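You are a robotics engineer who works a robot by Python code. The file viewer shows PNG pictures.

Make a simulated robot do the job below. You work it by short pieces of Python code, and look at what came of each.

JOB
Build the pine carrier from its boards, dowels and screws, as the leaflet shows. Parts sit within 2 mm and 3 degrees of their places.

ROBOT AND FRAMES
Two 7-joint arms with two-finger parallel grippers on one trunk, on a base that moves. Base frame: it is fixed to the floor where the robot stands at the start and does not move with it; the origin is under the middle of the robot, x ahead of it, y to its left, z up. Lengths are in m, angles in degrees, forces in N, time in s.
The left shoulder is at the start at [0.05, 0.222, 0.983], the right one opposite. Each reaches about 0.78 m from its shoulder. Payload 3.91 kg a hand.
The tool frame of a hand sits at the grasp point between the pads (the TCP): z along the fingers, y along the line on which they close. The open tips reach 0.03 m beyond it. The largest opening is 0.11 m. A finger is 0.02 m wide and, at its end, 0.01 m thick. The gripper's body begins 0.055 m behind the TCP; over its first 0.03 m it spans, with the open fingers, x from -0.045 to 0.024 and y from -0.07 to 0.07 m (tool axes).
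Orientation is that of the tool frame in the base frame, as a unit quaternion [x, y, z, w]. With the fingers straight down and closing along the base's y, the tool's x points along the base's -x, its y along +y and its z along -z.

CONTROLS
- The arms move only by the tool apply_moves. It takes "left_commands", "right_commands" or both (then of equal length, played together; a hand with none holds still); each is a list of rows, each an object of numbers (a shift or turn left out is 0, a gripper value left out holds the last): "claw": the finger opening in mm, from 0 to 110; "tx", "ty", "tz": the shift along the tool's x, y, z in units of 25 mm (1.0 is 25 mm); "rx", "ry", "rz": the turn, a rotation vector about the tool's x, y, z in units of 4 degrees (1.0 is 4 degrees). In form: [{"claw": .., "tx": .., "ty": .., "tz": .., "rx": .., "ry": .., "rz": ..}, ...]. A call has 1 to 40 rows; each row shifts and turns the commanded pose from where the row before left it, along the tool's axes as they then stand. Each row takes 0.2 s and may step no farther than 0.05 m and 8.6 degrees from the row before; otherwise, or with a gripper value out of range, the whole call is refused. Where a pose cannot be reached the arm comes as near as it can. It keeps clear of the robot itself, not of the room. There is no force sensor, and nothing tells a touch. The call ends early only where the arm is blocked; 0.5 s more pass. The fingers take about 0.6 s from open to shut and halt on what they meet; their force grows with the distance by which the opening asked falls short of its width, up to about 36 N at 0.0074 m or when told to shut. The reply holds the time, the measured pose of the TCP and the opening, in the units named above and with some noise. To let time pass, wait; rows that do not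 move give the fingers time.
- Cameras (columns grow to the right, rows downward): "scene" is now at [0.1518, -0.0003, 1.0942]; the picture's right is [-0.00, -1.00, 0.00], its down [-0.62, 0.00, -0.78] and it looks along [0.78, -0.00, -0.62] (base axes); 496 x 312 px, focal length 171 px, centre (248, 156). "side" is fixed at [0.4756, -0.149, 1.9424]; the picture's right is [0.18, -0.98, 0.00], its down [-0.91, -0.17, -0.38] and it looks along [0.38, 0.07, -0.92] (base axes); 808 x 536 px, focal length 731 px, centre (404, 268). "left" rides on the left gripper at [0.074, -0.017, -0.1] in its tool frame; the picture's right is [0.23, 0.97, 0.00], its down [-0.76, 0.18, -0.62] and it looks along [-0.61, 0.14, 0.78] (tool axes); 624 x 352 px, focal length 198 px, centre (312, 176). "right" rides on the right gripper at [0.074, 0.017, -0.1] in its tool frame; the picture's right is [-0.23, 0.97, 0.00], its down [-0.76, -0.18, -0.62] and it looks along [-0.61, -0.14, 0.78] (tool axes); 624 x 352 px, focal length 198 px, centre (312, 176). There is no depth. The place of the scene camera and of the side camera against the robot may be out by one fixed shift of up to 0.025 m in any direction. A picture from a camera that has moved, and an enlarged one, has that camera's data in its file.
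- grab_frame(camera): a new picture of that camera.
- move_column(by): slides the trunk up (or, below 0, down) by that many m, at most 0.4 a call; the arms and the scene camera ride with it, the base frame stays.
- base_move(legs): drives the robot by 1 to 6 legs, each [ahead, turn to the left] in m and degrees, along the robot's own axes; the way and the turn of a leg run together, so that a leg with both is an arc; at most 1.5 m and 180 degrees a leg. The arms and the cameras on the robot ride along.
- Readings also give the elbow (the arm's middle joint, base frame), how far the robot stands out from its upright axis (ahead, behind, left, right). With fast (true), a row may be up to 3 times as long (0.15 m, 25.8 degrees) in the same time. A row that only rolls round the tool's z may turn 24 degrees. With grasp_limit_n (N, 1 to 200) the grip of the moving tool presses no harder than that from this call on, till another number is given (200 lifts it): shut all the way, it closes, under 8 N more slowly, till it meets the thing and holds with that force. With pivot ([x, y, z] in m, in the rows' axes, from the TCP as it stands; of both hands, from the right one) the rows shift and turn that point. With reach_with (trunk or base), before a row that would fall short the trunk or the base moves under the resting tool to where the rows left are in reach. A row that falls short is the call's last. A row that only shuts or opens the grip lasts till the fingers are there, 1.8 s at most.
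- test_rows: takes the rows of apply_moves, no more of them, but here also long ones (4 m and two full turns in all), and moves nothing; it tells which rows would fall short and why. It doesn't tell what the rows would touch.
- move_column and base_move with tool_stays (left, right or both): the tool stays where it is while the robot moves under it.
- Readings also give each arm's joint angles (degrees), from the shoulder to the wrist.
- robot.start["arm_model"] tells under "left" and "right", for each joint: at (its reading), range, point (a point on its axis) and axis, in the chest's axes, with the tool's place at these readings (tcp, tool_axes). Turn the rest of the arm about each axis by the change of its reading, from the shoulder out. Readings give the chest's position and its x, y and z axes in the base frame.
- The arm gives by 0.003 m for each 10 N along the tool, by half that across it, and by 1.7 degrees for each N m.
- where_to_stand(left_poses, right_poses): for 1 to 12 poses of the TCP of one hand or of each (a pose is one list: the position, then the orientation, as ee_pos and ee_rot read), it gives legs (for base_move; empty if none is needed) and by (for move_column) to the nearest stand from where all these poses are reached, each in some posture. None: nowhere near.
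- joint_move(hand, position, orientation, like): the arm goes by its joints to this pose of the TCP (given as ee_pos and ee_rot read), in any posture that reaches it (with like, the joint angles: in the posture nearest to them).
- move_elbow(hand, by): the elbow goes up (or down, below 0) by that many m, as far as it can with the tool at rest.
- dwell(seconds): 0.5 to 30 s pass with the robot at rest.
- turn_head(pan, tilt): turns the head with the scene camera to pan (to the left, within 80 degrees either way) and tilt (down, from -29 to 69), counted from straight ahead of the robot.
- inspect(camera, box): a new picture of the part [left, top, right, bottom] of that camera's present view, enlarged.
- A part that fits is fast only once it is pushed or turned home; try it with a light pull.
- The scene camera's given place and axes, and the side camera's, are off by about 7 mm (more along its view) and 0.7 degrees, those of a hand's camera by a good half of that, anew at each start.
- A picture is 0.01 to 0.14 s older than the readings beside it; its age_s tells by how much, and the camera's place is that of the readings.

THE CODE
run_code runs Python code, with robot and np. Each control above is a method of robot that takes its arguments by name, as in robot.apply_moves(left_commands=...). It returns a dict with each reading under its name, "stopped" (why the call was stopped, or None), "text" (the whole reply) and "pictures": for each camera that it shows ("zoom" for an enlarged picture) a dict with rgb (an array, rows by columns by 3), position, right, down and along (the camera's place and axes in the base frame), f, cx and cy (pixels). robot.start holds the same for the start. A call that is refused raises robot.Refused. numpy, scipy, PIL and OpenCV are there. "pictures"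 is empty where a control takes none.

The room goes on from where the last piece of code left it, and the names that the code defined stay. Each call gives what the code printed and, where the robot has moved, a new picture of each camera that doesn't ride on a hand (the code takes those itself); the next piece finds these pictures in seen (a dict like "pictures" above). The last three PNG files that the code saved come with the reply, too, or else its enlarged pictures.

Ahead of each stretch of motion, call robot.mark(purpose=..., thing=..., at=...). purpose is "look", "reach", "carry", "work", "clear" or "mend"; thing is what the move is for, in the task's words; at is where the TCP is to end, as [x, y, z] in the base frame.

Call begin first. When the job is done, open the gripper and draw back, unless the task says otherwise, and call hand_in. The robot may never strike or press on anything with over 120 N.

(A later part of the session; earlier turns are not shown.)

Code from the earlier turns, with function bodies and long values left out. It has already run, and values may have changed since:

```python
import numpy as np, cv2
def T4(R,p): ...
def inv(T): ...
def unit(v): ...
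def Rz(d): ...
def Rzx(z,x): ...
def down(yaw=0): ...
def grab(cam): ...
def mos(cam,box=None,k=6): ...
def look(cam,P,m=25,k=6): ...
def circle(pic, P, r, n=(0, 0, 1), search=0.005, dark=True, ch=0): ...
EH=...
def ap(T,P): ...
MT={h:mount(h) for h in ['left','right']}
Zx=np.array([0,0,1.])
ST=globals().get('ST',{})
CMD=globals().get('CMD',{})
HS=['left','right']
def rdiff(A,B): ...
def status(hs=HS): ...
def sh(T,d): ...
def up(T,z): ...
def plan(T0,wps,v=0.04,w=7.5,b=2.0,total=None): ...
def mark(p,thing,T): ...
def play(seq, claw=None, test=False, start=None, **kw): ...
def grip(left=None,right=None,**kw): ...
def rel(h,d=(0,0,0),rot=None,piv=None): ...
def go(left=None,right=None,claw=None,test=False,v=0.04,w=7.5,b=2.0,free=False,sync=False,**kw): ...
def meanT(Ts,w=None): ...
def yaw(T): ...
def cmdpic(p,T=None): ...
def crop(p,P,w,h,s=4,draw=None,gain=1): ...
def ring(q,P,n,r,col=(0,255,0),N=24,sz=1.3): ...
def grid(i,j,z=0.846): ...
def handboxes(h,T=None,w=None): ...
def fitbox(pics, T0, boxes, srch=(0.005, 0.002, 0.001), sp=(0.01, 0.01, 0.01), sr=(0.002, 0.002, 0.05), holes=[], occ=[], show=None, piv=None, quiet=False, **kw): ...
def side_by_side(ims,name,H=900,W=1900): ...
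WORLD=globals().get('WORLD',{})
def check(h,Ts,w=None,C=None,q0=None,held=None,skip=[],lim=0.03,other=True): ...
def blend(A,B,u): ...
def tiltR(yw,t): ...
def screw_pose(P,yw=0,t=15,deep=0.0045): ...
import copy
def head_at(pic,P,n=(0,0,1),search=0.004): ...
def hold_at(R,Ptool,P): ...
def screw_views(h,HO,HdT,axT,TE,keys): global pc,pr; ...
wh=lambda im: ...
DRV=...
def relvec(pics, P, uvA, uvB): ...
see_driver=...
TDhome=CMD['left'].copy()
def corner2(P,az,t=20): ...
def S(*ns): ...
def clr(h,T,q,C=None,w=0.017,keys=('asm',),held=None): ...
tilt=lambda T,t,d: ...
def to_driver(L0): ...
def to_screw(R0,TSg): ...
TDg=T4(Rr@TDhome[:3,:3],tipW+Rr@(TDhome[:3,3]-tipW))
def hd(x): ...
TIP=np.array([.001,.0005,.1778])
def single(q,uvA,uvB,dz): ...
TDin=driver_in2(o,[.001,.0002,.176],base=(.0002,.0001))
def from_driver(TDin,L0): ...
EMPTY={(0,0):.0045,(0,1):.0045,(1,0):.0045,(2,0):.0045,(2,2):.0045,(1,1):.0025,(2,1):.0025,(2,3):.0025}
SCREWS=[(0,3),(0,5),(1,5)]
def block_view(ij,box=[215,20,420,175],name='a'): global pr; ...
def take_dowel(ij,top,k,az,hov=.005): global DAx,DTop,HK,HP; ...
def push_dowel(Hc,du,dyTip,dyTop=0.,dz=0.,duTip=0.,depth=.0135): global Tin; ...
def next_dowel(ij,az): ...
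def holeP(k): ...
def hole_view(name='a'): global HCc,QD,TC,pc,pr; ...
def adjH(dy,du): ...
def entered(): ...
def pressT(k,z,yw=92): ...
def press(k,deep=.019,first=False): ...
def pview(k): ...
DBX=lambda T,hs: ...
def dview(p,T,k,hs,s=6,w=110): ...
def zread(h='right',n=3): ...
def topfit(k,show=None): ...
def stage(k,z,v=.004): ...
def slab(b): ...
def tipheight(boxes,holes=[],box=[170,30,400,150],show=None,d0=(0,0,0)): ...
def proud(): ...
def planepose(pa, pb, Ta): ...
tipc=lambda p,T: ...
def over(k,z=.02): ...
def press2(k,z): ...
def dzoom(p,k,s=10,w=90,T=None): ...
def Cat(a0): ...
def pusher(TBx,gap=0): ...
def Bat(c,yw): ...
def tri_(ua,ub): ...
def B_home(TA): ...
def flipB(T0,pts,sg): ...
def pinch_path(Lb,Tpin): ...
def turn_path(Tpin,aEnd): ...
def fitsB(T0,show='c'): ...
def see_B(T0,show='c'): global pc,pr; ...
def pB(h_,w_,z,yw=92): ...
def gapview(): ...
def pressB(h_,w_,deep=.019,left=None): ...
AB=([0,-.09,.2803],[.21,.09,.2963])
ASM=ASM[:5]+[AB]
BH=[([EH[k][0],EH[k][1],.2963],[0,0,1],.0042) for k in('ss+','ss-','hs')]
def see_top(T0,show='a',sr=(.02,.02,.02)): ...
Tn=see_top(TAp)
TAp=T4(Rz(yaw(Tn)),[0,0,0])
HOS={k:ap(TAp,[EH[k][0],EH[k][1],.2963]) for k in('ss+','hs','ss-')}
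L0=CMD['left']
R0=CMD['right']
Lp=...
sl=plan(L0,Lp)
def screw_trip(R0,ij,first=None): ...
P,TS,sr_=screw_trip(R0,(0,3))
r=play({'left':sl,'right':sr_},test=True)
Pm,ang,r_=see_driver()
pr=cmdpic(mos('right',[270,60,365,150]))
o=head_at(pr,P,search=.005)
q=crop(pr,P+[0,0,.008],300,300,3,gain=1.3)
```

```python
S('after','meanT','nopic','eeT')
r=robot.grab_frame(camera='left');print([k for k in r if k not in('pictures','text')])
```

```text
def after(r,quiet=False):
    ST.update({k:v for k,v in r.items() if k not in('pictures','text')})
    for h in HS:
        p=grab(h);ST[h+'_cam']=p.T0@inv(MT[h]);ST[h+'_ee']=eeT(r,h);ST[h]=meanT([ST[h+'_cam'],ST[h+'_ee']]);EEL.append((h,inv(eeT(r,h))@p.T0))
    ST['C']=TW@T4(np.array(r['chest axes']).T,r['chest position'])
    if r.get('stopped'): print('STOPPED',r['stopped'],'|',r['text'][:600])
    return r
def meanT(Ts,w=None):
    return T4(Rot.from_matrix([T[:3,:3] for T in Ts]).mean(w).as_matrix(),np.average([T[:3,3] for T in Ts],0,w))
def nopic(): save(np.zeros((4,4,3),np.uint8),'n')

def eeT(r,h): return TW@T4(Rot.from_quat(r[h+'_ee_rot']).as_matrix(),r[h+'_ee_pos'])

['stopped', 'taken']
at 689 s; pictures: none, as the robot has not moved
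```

```python
def avgpose(h,n=12): return meanT([grab(h).T0@inv(MT[h]) for i in range(n)])
for h in HS:
    Ts=[grab(h).T0@inv(MT[h]) for i in range(14)];Tm=meanT(Ts);print(h,'sd',(np.std([T[:3,3] for T in Ts],0)*1e3).round(2),'mean-cmd',((Tm[:3,3]-CMD[h][:3,3])*1e3).round(2),rdiff(Tm,CMD[h]).round(2),'ee-cmd',((ST[h+'_ee'][:3,3]-CMD[h][:3,3])*1e3).round(2))
print(TDg.round(4) if 'TDg' in globals() else None, TDin.round(4) if 'TDin' in globals() else None)
```

```text
left sd [0. 0. 0.] mean-cmd [ 2.98  0.57 -1.4 ] [ 0.09  0.04 -0.08] ee-cmd [ 2.76  0.99 -2.3 ]
right sd [0. 0. 0.] mean-cmd [ 0.2  -0.64 -0.19] [-0.04  0.21 -0.27] ee-cmd [ 0.59 -1.21 -0.43]
[[-0.9448  0.327   0.018   0.9954]
 [ 0.3267  0.945  -0.0168  0.4149]
 [-0.0226 -0.01   -0.9997  0.9797]
 [ 0.      0.      0.      1.    ]] [[-0.9451  0.3269  0.0041  0.9973]
 [ 0.3269  0.9451 -0.002   0.412 ]
 [-0.0045 -0.0006 -1.      0.9803]
 [ 0.      0.      0.      1.    ]]
at 689 s; pictures: none, as the robot has not moved
```

```python
CMD['left']=sh(CMD['left'],[.0028,.0007,-.0016]);CMD['right']=sh(CMD['right'],[.0002,-.0006,-.0002])
Pm,ang,r_=see_driver()
tipw=ap(TDhome,[.0008,.0004,.1778]);print('tip nominal',tipw.round(4),'top',Pm.round(4),'TDin top',ap(TDin,[0,0,-.046]).round(4),'TDin tip',ap(TDin,TIP).round(4),'TDg old tip',ap(TDg,TIP).round(4))
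pr=cmdpic(mos('right',[270,60,365,150]));o=head_at(pr,P,search=.005);print(o[0].round(4),o[1:3])
hb=circle(pr,grid(0,3,.831),.0025,search=.003);print('hole',None if hb is None else (hb[0].round(4),hb[1:3]))
pl=cmdpic(mos('left',[240,40,400,200],k=4));pc=look('scene',np.array([tipw,Pm]),m=25)
ims=[]
for p in(pl,pc):
    q=copy.copy(p);q.rgb=p.rgb.copy();ring(q,Pm,Zx,.002,(255,0,0));ring(q,[tipw[0],tipw[1],.873],Zx,.0054,(255,0,0));ims.append(q)
side_by_side(ims,'a')
```

```text
driver top off [ 0.89 -0.84  0.  ] turn 0.1 cross 9.9
tip nominal [0.998  0.4125 0.802 ] top [0.9992 0.4102 1.0258] TDin top [0.9972 0.4121 1.0263] TDin tip [0.9973 0.4125 0.8025] TDg old tip [0.9978 0.4127 0.802 ]
[ 0.9701 -0.0954  0.8386] (np.float64(0.003997525304109921), np.float64(1.0))
hole (array([ 0.9701, -0.0987,  0.831 ]), (np.float64(0.002055032734612653), np.float64(0.375)))
at 689 s; pictures: a.png
```

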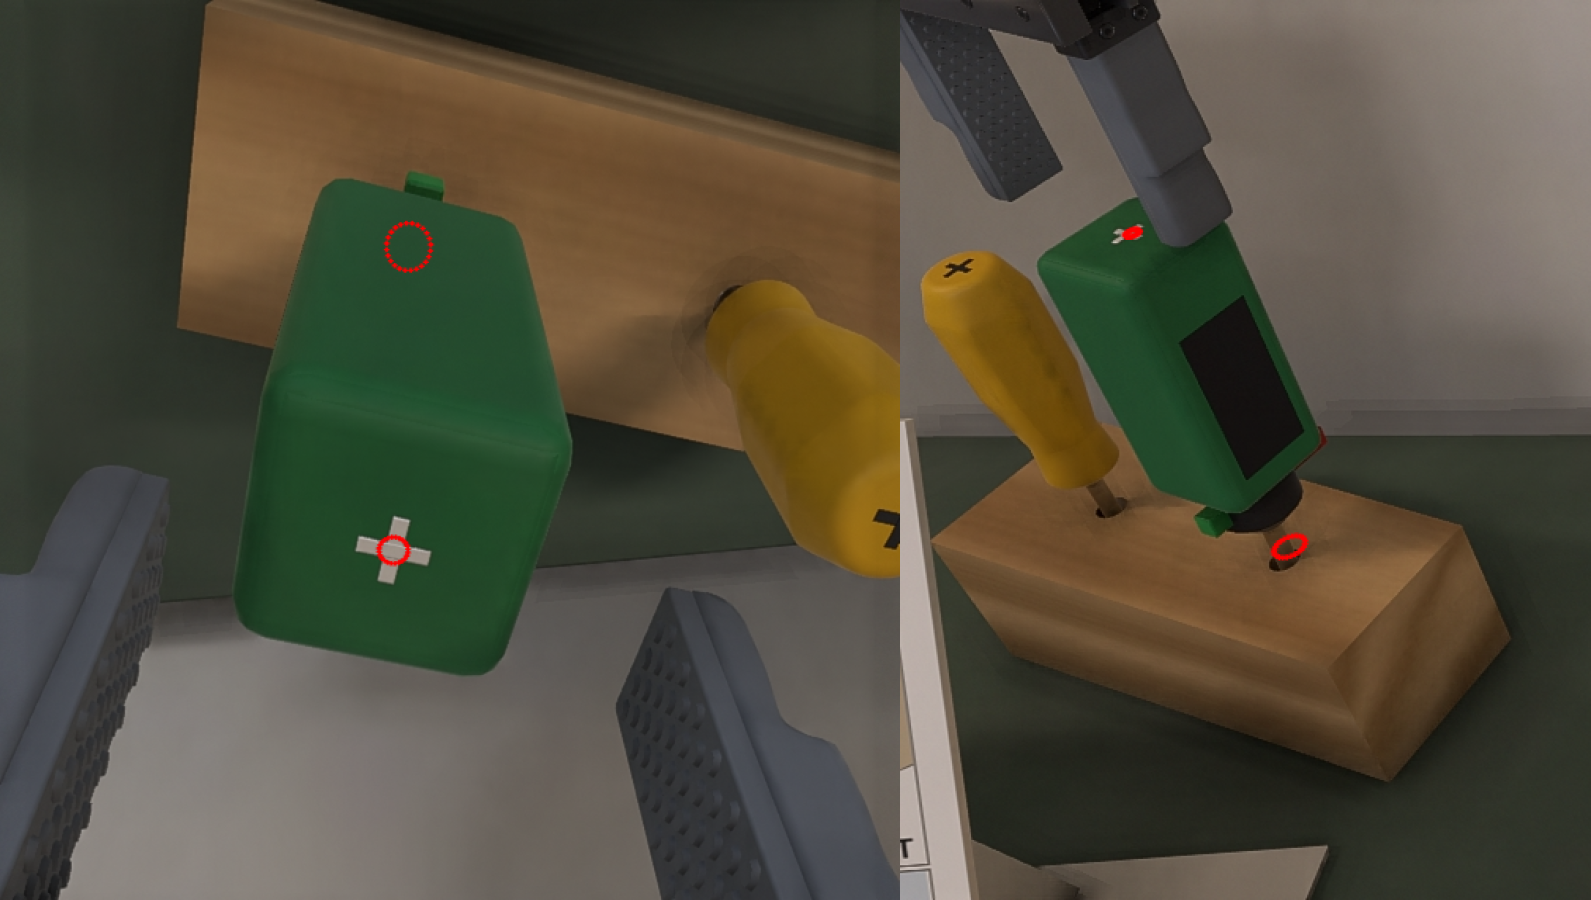

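```python
tipw=np.array([.9977,.4125,.802]);axd=unit(tipw-Pm);TDg=T4(Rzx(axd,TDhome[:3,0]),Pm+axd*.046);TDg[2,3]=.9797
P=grid(0,3,.8392);o=head_at(pr,P,search=.005);print(o[0].round(4),o[1:3]);Ph=o[0];TS=screw_pose(Ph,60,20,.004)
mark('reach','screw and screwdriver',TS)
go(left=[(up(TDg,.06),.014),(up(TDg,.015),.022),(TDg,.01)],right=[(up(TS,.012),.006),(TS,.005)],b=1.5);status()
pr=cmdpic(mos('right',[270,70,365,165]));o2=head_at(pr,Ph,search=.003);print(None if o2 is None else (((o2[0]-Ph)*1e3).round(2),o2[1:3]))
q=crop(pr,Ph,300,300,3,gain=1.3);ring(q,Ph,Zx,.004,(255,0,0));side_by_side([q,mos('left',[200,40,430,270],k=3)],'a',H=800)
```

```text
[ 0.9697 -0.0959  0.8392] (np.float64(0.003976696774098867), np.float64(1.0))
left p=[0.9977 0.4096 0.9794] z=[-0.011  0.003 -1.   ] x=[-0.944  0.33   0.011] w=61.8 q=[ 78  38 -78  45  80 -87 -12] | meas-cmd mm [-1.24 -1.1  -0.25] deg [-0.39  0.23 -0.19] elb [0.709 0.419 1.192]
right p=[ 0.9644 -0.1032  0.8636] z=[ 0.169  0.295 -0.941] x=[-0.475 -0.812 -0.34 ] w=17.0 q=[ 66  29 -87  67  82 -55 -25] | meas-cmd mm [-0.87  0.41 -0.01] deg [-0.04  0.21 -0.25] elb [ 0.708 -0.317  1.127]
t 690.8 chest [0.416 0.036 1.239] yaw -0.7
(array([1.49, 1.1 , 0.  ]), (np.float64(0.004027663735232799), np.float64(1.0)))
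at 691 s; pictures: scene, side, a.png
```

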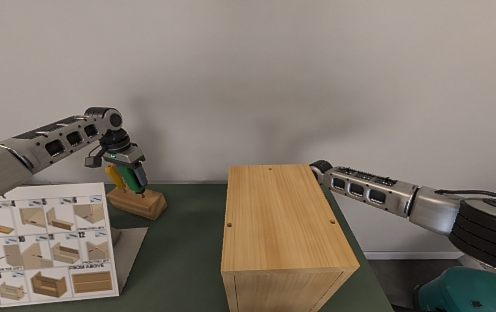

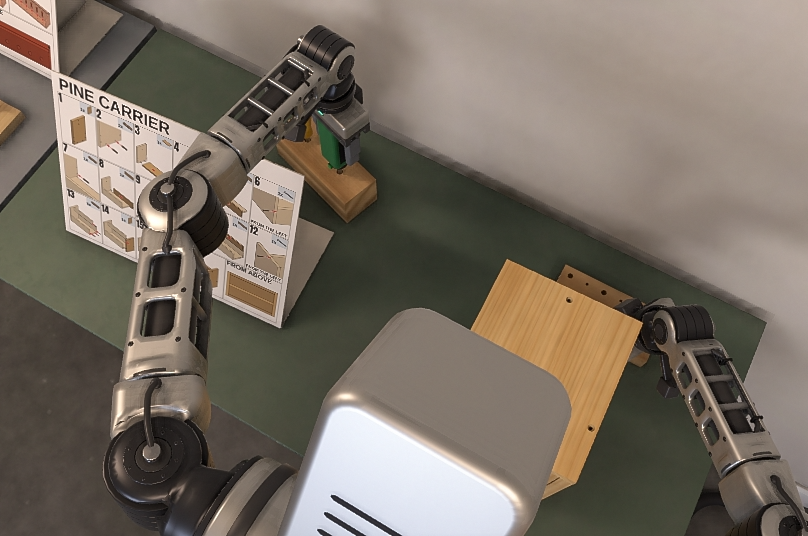

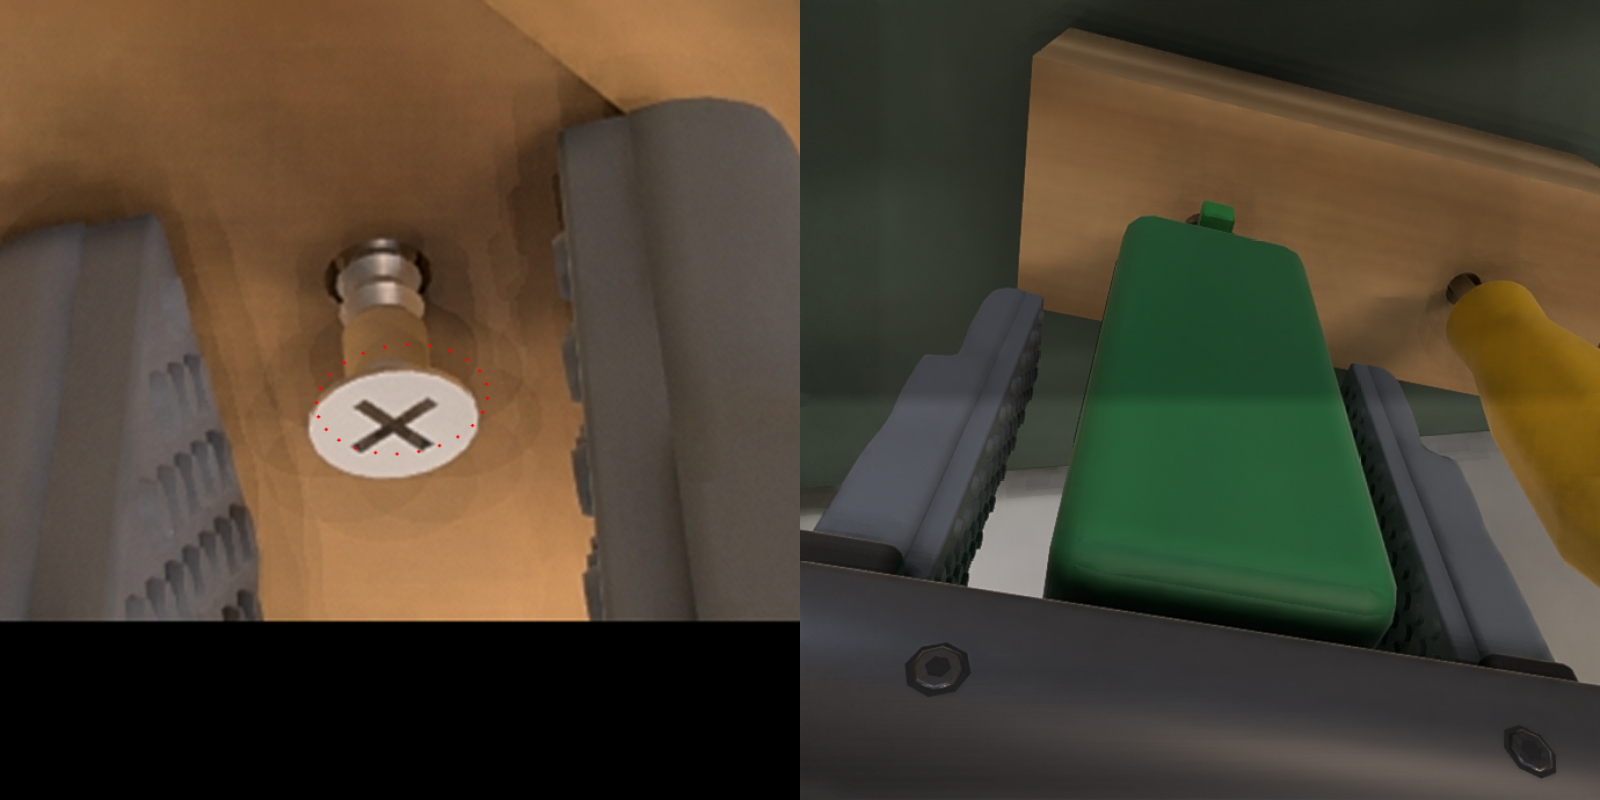

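```python
grip(right=0,grasp_limit_n=15);grip(left=0,grasp_limit_n=200);status()
assert .0045<ST['right_gripper_width']<.009
pr=cmdpic(mos('right',[270,70,365,165]));o2=head_at(pr,Ph+[0,0,.0008],search=.003);print(None if o2 is None else (((o2[0]-Ph)*1e3).round(2),o2[1:3]))
HdT=ap(inv(CMD['right']),o2[0]);axT=CMD['right'][:3,:3].T@[0,0,-1.];print(HdT,axT)
HO=HOS['ss+'];TH=hold_at(tiltR(85,20),HdT,HO+[0,0,.042]);TW_=T4(down(-55),[.86,.23,1.30])
def screw_carry(R0,TH): return plan(R0,[(up(R0,.004),.004),(up(R0,.052),.014),T4(R0[:3,:3],[1.0,-.135,1.06]),T4(blend(R0,TH,.4)[:3,:3],[.945,-.11,1.205]),up(TH,.03),(TH,.014)])
sr_=screw_carry(CMD['right'],TH);sl=plan(CMD['left'],[(up(TDg,.01),.006),(up(TDg,.105),.022),T4(down(-30),[.97,.36,1.17]),TW_])
SCR=(np.eye(4),[(HdT-[.016,.004,0],HdT+[.004,.004,.035])])
check('right',sr_[5:],held=SCR,other=False,lim=.04,skip=['block']);check('left',sl[7:],held=DRV,other=False,lim=.04)
r=play({'left':sl,'right':sr_},test=True)
q=crop(pr,Ph,300,300,3,gain=1.3);ring(q,o2[0],Zx,.004,(255,0,0));side_by_side([q],'a',H=800)
```

```text
left p=[0.9977 0.4093 0.9792] z=[-0.009  0.016 -1.   ] x=[-0.944  0.329  0.014] w=42.0 q=[ 78  38 -78  45  79 -87 -12] | meas-cmd mm [-1.24 -1.39 -0.47] deg [ 0.32  0.11 -0.14] elb [0.709 0.419 1.192]
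right p=[ 0.9645 -0.1032  0.8636] z=[ 0.169  0.295 -0.941] x=[-0.475 -0.812 -0.34 ] w=6.5 q=[ 66  29 -87  67  82 -55 -25] | meas-cmd mm [-0.82  0.42 -0.01] deg [-0.04  0.21 -0.25] elb [ 0.708 -0.317  1.127]
t 692.3 chest [0.416 0.036 1.239] yaw -0.7
(array([0.28, 0.66, 0.8 ]), (np.float64(0.0040270725151952454), np.float64(0.6111111111111112)))
[-0.0009  0.0001  0.0255] [0.342  0.     0.9397]
right 19 rows, end q [105.  24. -80. 117. 106. -78.  10.] limit margin 25 err 0.000 | wrist-asm 40@0, body-asm 32@1, held-asm 8@18, fing-asm 34@18
left 9 rows, end q [ 129.   37. -100.   83.  119. -108.   -7.] limit margin 7 err 0.000 | 
24 rows: every row is in reach
at 692 s; pictures: scene, side, a.png
```

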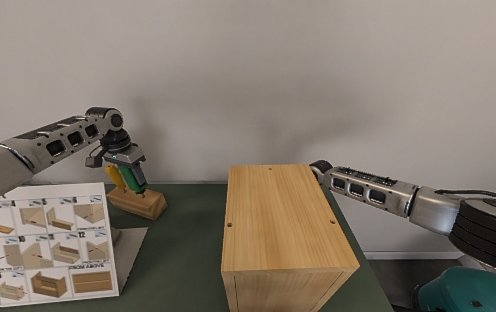

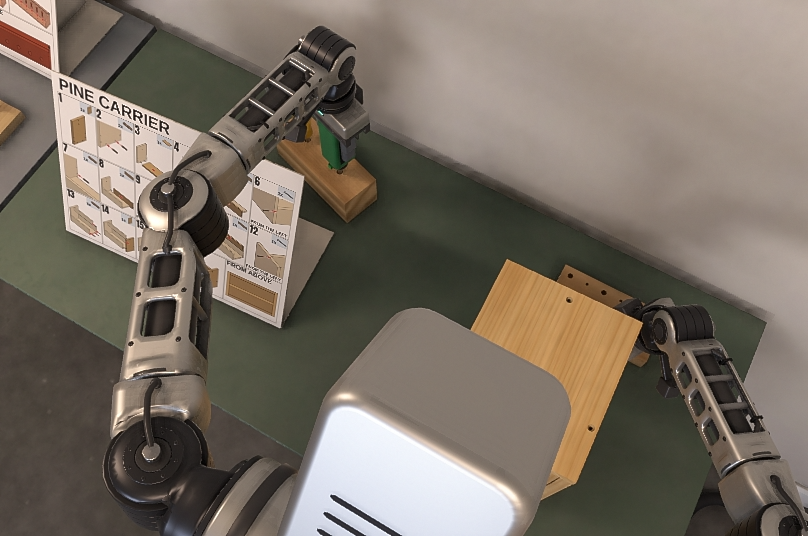

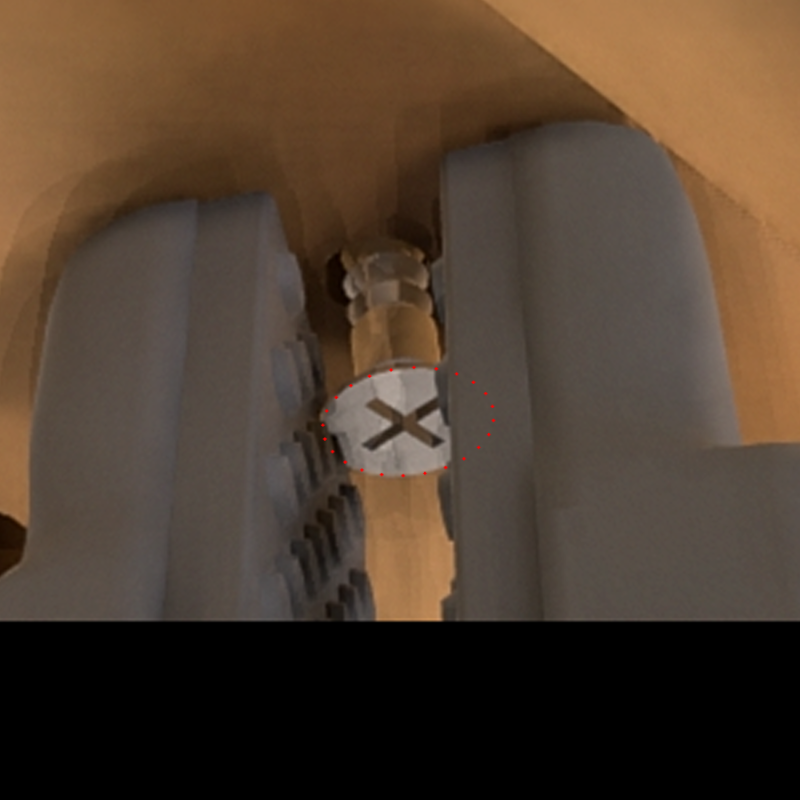

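```python
mark('carry','screw',TH);play({'left':sl,'right':sr_});status()
o,o2=screw_views('right',HO,HdT,axT,None,None)
```

```text
left p=[0.8602 0.2292 1.3008] z=[-0.001 -0.004 -1.   ] x=[-0.576  0.817 -0.003] w=42.0 q=[ 129   37 -100   82  119 -108   -7] | meas-cmd mm [ 0.18 -0.8   0.81] deg [-0.24  0.07  0.18] elb [0.669 0.417 1.395]
right p=[0.7329 0.0588 1.1776] z=[ 0.029  0.344 -0.938] x=[-0.084 -0.935 -0.346] w=6.5 q=[100  23 -75 116 103 -82  11] | meas-cmd mm [ 1.31  0.39 -0.78] deg [ 0.23  0.07 -0.1 ] elb [ 0.738 -0.288  1.29 ]
t 697.5 chest [0.417 0.036 1.237] yaw -0.7
hole by hand cam (array([-0.41, -2.48,  0.  ]), np.float64(4.09), np.float64(0.7777777777777778)) by head (array([-0.24,  0.2 ,  0.  ]), np.float64(4.15), np.float64(0.8055555555555556))
at 698 s; pictures: scene, side, a.png
```

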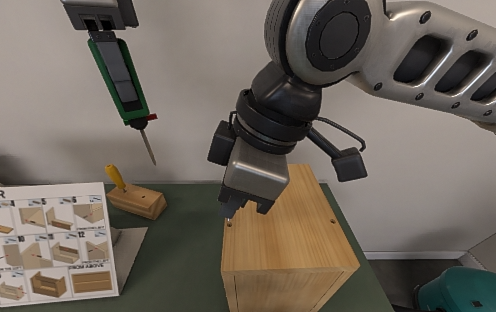

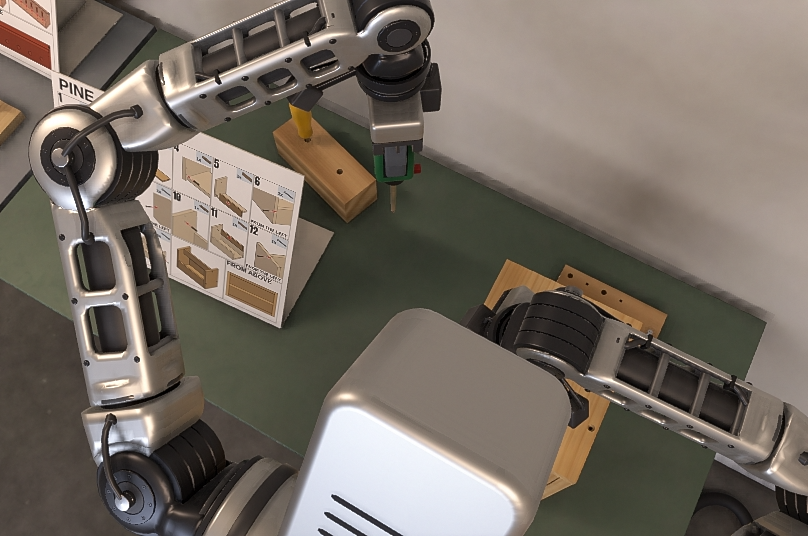

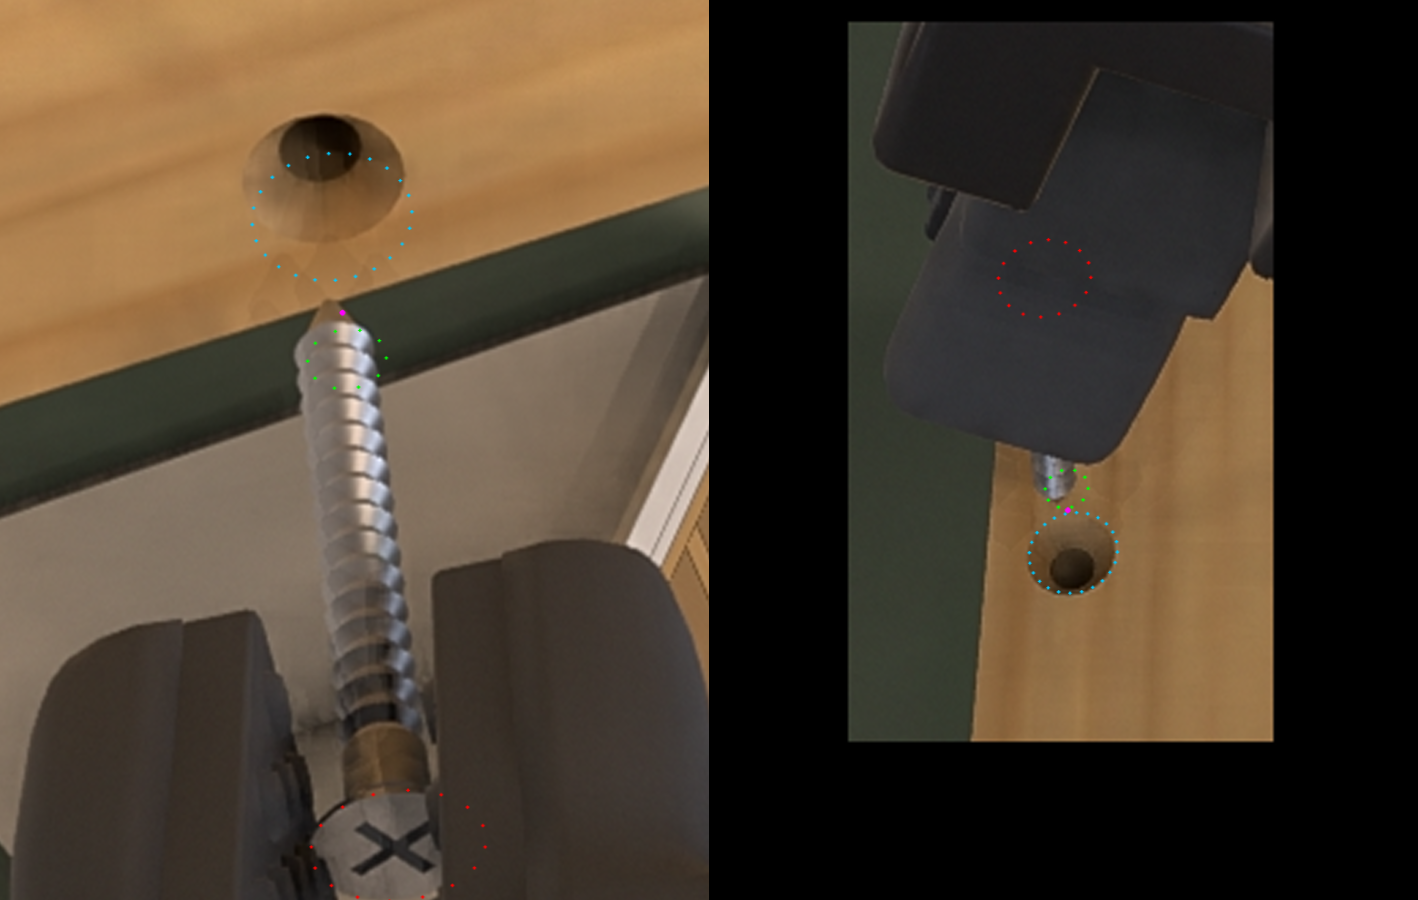

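```python
def tipvec(tipL,tipC,holeL=None,holeC=None):
    top=ap(CMD['right'],HdT);ax=CMD['right'][:3,:3]@axT;qs=[crop(p,top+ax*.025,260,330,3) for p in(pr,pc)];k=990/900
    A=[np.array(tipL)*k,(np.array(tipC)-[709,0])*k];Bq=[qs[0].p(o[0]) if holeL is None else np.array(holeL)*k,qs[1].p(o2[0]) if holeC is None else (np.array(holeC)-[709,0])*k]
    print('holes at',(Bq[0]/k).round(),(Bq[1]/k+[709,0]).round());d,res=relvec(qs,top+ax*.035,A,Bq);print('tip->hole',(d*1e3).round(2),res);return d
d=tipvec((330,299),(1057,502))
```

```text
holes at [325. 180.] [1071.  555.]
tip->hole [-0.63 -0.92 -7.7 ] [ 0.1 -0.2 -0.2 -0.4]
at 698 s; pictures: none, as the robot has not moved
```

```python
def set_screw(d):
    Tc=rel('right',[d[0],d[1],d[2]+.004]);Te=rel('right',[d[0],d[1],d[2]-.0145]);mark('carry','screw',Te)
    go(right=[(Tc,.002),(up(Tc,-.008),.003),(Te,.005)],b=1.3);status(['right'])
    global pr,pc
    pr=cmdpic(mos('right',[270,70,365,165]));pc=look('scene',np.array([HO,HO+[0,0,.03]]),m=12);top=ap(CMD['right'],HdT)
    ims=[crop(p,top-[0,0,.012],260,330,3,gain=1.3) for p in(pr,pc)];ring(ims[0],top,Zx,.004,(255,0,0));side_by_side(ims,'a')
set_screw(d)
```

```text
right p=[0.7323 0.0588 1.1554] z=[ 0.029  0.345 -0.938] x=[-0.084 -0.935 -0.346] w=6.5 q=[ 98  23 -77 118 100 -80  12] | meas-cmd mm [ 1.38  1.33 -0.85] deg [ 0.24  0.08 -0.11] elb [ 0.739 -0.289  1.278]
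t 699.7 chest [0.417 0.036 1.237] yaw -0.7
at 700 s; pictures: scene, side, a.png
```

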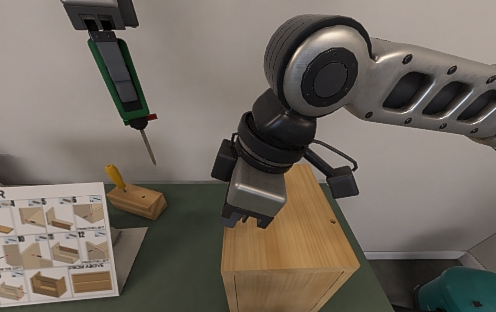

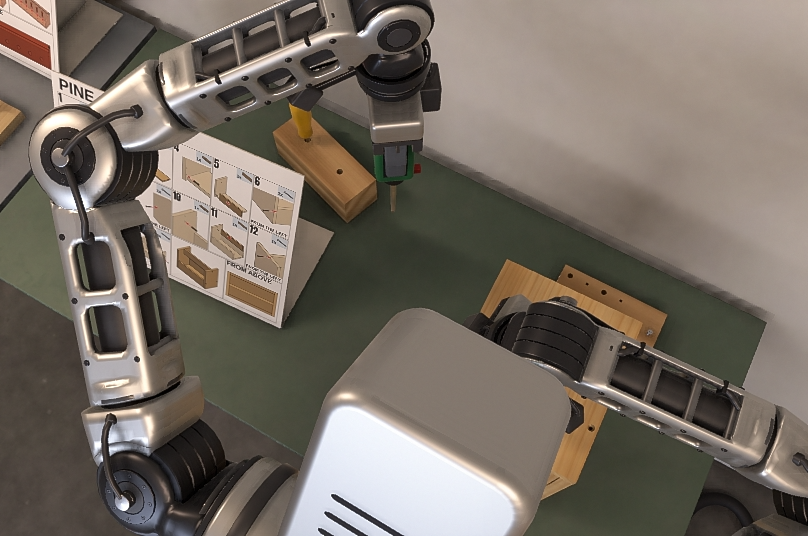

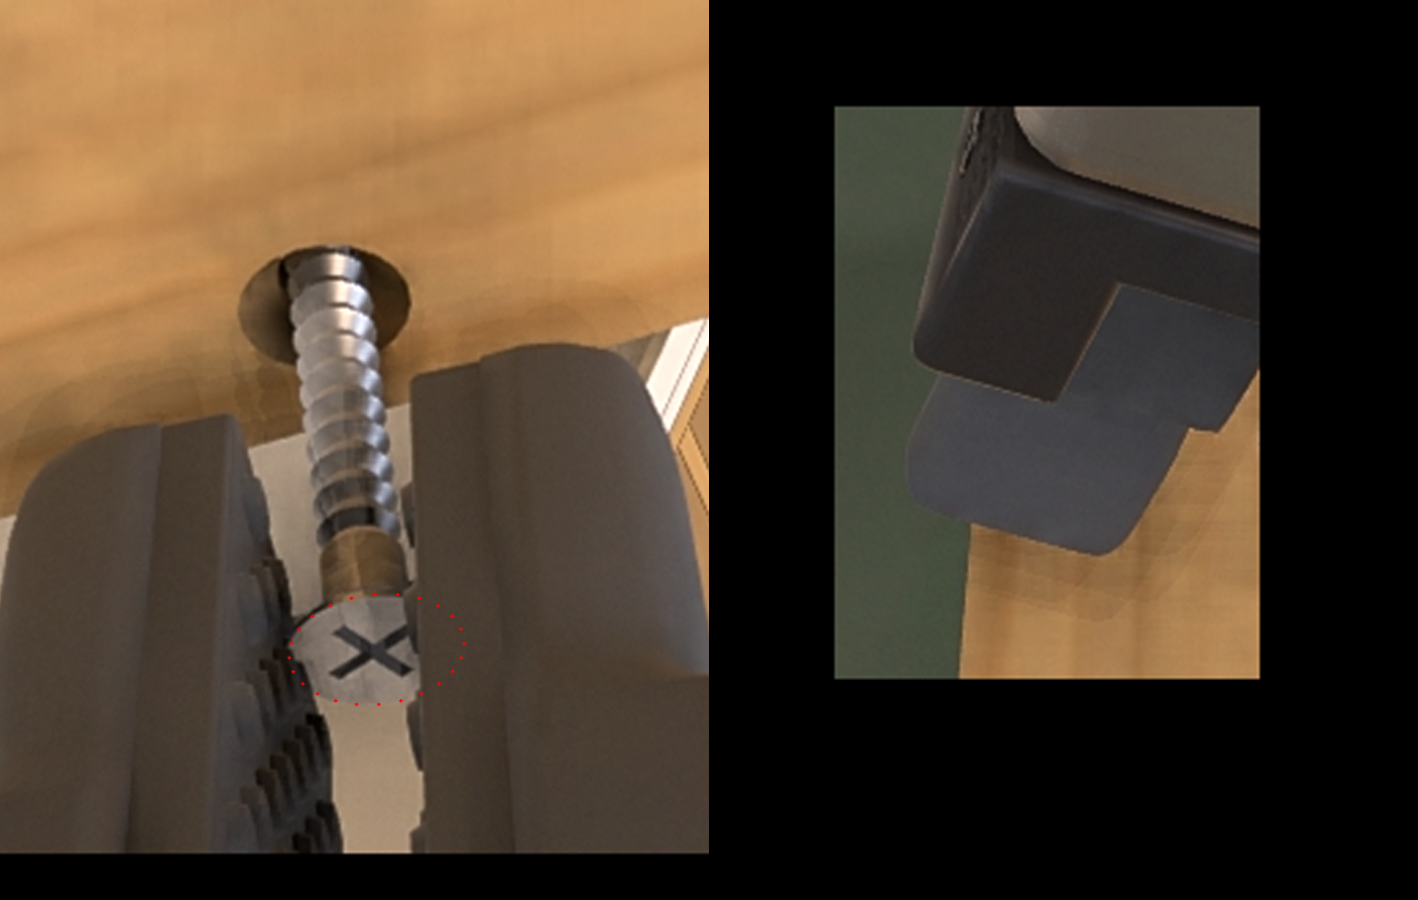

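```python
SCREWS.remove((0,3));EMPTY[(0,3)]=.0025
def fetch(ij):
    global P,TS,pr,Ph
    R0=CMD['right'];P=grid(*ij,.8392);TS=screw_pose(P,60,20,.004)
    s=plan(R0,[(up(R0,.03),.015),T4(blend(R0,TS,.3)[:3,:3],[.935,-.11,1.195]),T4(blend(R0,TS,.7)[:3,:3],[.995,-.16,1.08]),T4(TS[:3,:3],[TS[0,3]+.008,TS[1,3]-.008,.94]),(up(TS,.02),.018)])
    check('right',s[3:]+[TS],w=.017,other=True,lim=.04,skip=['block']);r=play({'right':s},test=True);assert 'short' not in r['text']
    mark('clear','screw',up(R0,.03));grip(right=17,grasp_limit_n=200)
    mark('reach','screw',up(TS,.02));play({'right':s});status(['right'])
    pr=cmdpic(mos('right',[270,60,365,160]));o=head_at(pr,P,search=.005);print(((o[0]-P)*1e3).round(2),o[1:3]);Ph=o[0]
    q=crop(pr,P+[0,0,.008],300,300,3,gain=1.3);ring(q,o[0],Zx,.004,(255,0,0));pc=look('scene',np.array([HO,HO+[0,0,.03]]),m=12);side_by_side([q,crop(pc,HO+[0,0,.01],150,190,4,gain=1.3)],'a',H=800)
fetch((0,5))
```

```text
right 19 rows, end q [ 58.  35. -72.  68.  78. -62. -34.] limit margin 27 err 0.000 | fing-table 31@18
21 rows: every row is in reach
right p=[ 0.9664 -0.162   0.8826] z=[ 0.167  0.293 -0.941] x=[-0.471 -0.815 -0.338] w=17.4 q=[ 67  37 -85  69  86 -58 -32] | meas-cmd mm [ 1.26  1.49 -1.01] deg [-0.18  0.22 -0.01] elb [ 0.692 -0.351  1.141]
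t 704.9 chest [0.416 0.035 1.237] yaw -0.7
[ 0.33 -0.75  0.  ] (np.float64(0.004009364208651279), np.float64(1.0))
at 705 s; pictures: scene, side, a.png
```

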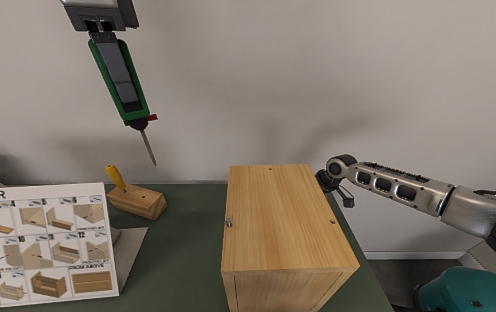

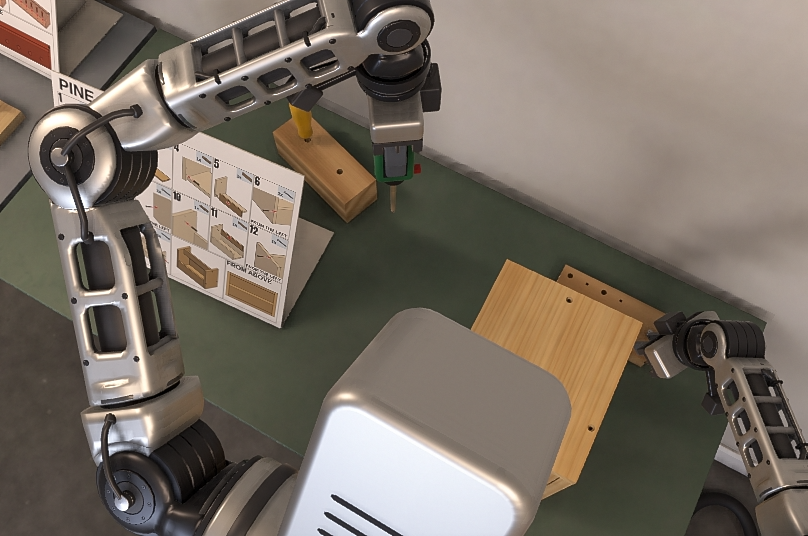

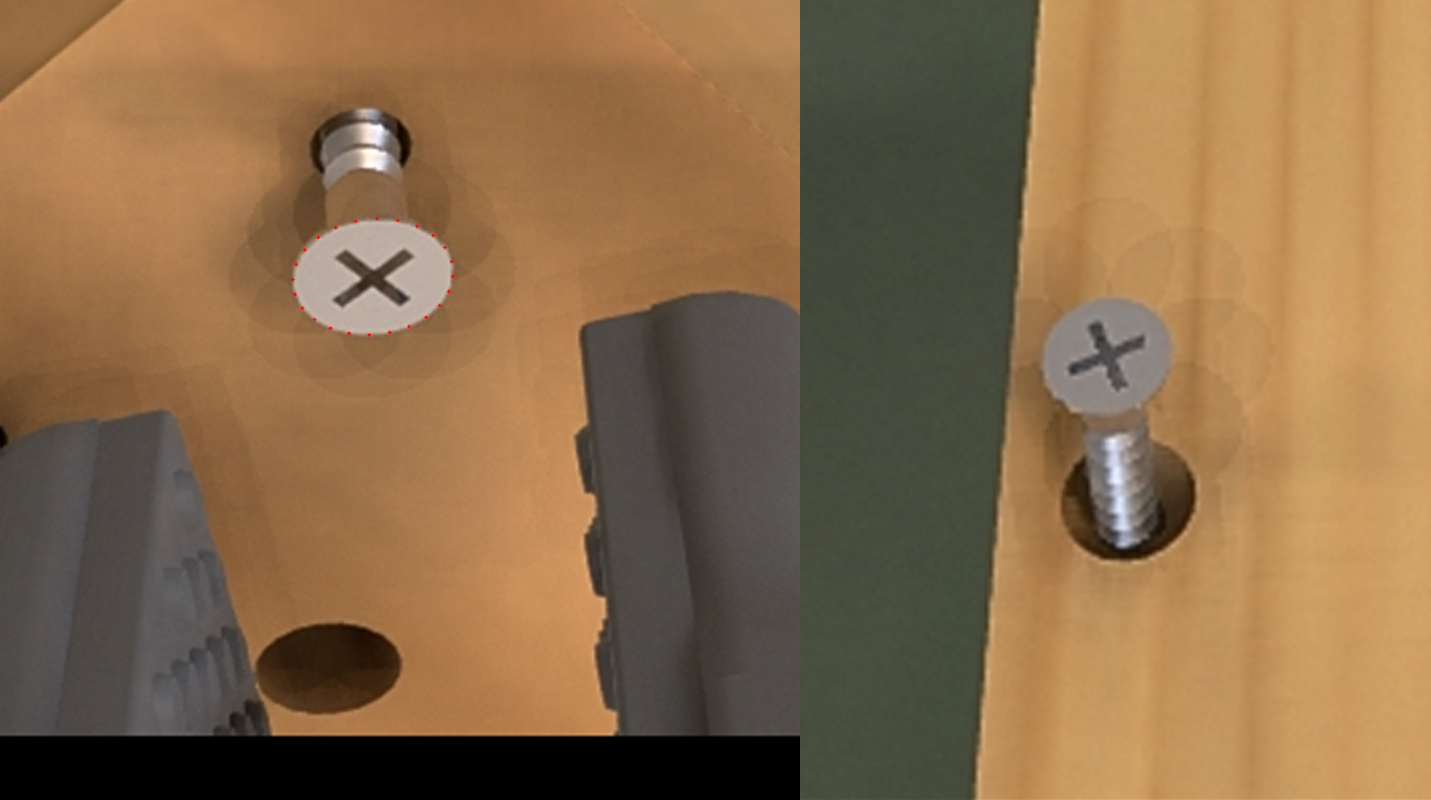

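```python
def take_screw(dz):
    global pr,HdT,axT,Ph
    o=head_at(pr,P+[0,0,dz],search=.005);Ph=o[0];print(Ph.round(4),o[1:3]);TS=screw_pose(Ph,60,20,.004)
    mark('reach','screw',TS);go(right=[(up(TS,.012),.006),(TS,.005)],b=1.5);grip(right=0,grasp_limit_n=15);status(['right'])
    pr=cmdpic(mos('right',[270,70,365,165]));o2=head_at(pr,Ph,search=.003);print(None if o2 is None else (((o2[0]-Ph)*1e3).round(2),o2[1:3]))
    HdT=ap(inv(CMD['right']),o2[0]);axT=CMD['right'][:3,:3].T@[0,0,-1.];print(HdT,axT)
    q=crop(pr,Ph,300,300,3,gain=1.3);ring(q,o2[0],Zx,.004,(255,0,0));side_by_side([q],'a',H=800)
    return .0045<ST['right_gripper_width']<.009 and np.linalg.norm(o2[0]-Ph)<.0025
def bring_screw(key):
    global HO,o,o2
    HO=HOS[key];TH=hold_at(tiltR(85,20),HdT,HO+[0,0,.042]);R0=CMD['right']
    s=plan(R0,[(up(R0,.004),.004),(up(R0,.052),.014),T4(R0[:3,:3],[.985,-.16,1.06]),T4(blend(R0,TH,.4)[:3,:3],[.94,-.135,1.205]),up(TH,.028),(TH,.014)])
    check('right',s[5:],held=SCR,lim=.04,skip=['block']);r=play({'right':s},test=True);assert 'short' not in r['text']
    mark('carry','screw',TH);play({'right':s});status(['right']);o,o2=screw_views('right',HO,HdT,axT,None,None)
if take_screw(.001): bring_screw('hs')
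```

```text
[ 0.9692 -0.1574  0.8402] (np.float64(0.003972847531082046), np.float64(1.0))
right p=[ 0.9653 -0.1648  0.8637] z=[ 0.166  0.295 -0.941] x=[-0.471 -0.815 -0.338] w=6.8 q=[ 65  36 -85  67  86 -56 -33] | meas-cmd mm [ 0.53  0.23 -0.97] deg [-0.08  0.29  0.07] elb [ 0.69  -0.348  1.133]
t 707.5 chest [0.416 0.035 1.237] yaw -0.7
(array([0.9 , 1.15, 0.  ]), (np.float64(0.0039337665606116535), np.float64(0.6111111111111112)))
[-0.0014 -0.0002  0.0265] [0.342  0.     0.9397]
right 15 rows, end q [101.  31. -82.  95. 108. -84. -20.] limit margin 25 err 0.000 | held-asm 9@14, fing-asm 35@14
20 rows: every row is in reach
right p=[ 0.8667 -0.021   1.1786] z=[ 0.03   0.337 -0.941] x=[-0.089 -0.937 -0.338] w=6.8 q=[ 96  31 -75  94 103 -88 -19] | meas-cmd mm [ 1.47 -0.05 -0.65] deg [-0.2   0.14 -0.36] elb [ 0.727 -0.324  1.27 ]
t 711.8 chest [0.415 0.036 1.239] yaw -0.7
hole by hand cam (array([-0.26, -1.6 ,  0.  ]), np.float64(4.1), np.float64(0.8194444444444444)) by head (array([-0.77,  0.18,  0.  ]), np.float64(4.17), np.float64(0.8888888888888888))
at 712 s; pictures: scene, side, a.png
```

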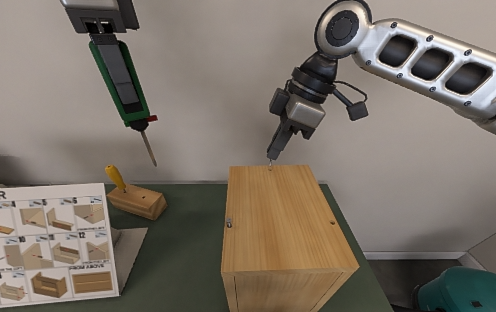

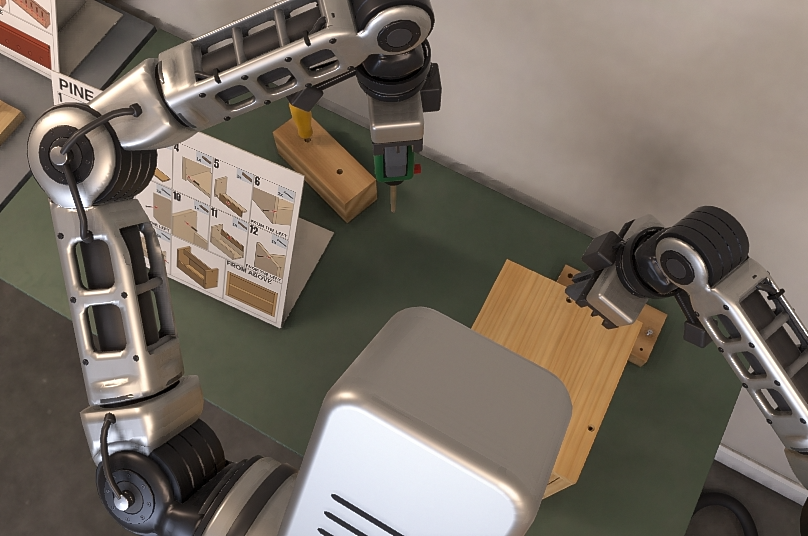

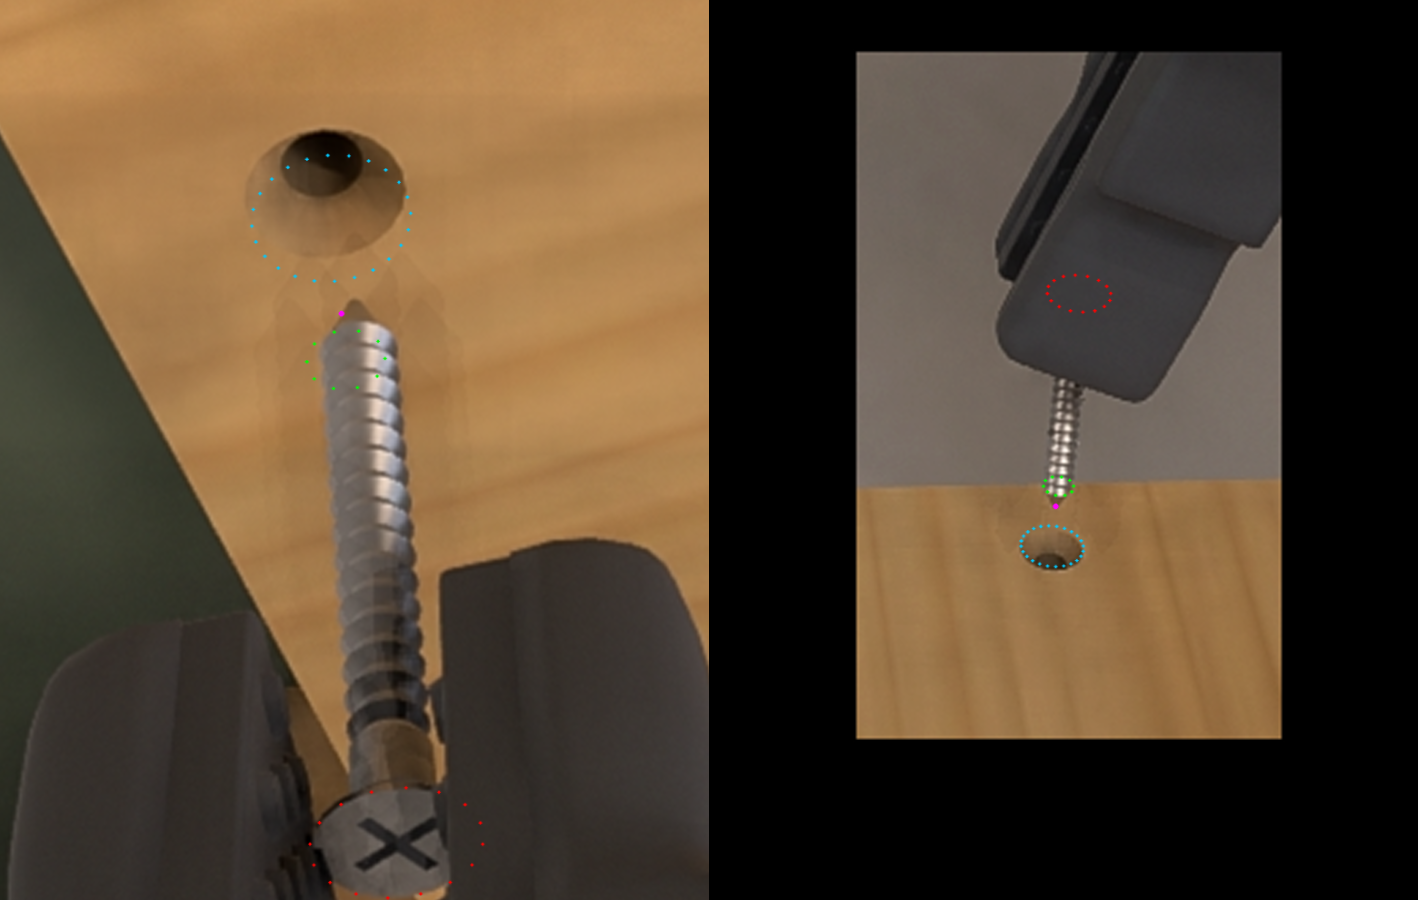

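```python
SCREWS.remove((0,5));EMPTY[(0,5)]=.0025
d=tipvec((354,298),(1055,508));assert np.linalg.norm(d[:2])<.003 and -.010<d[2]<-.005
set_screw(d)
```

```text
holes at [327. 196.] [1052.  550.]
tip->hole [ 0.82 -0.2  -7.92] [ 0.2 -0.4 -0.7 -1. ]
right p=[ 0.8682 -0.0206  1.1559] z=[ 0.031  0.337 -0.941] x=[-0.089 -0.937 -0.339] w=6.8 q=[ 93  31 -76  95 101 -86 -19] | meas-cmd mm [ 2.17  0.6  -0.93] deg [-0.19  0.09 -0.38] elb [ 0.727 -0.329  1.26 ]
t 713.9 chest [0.415 0.036 1.239] yaw -0.7
at 714 s; pictures: scene, side, a.png
```

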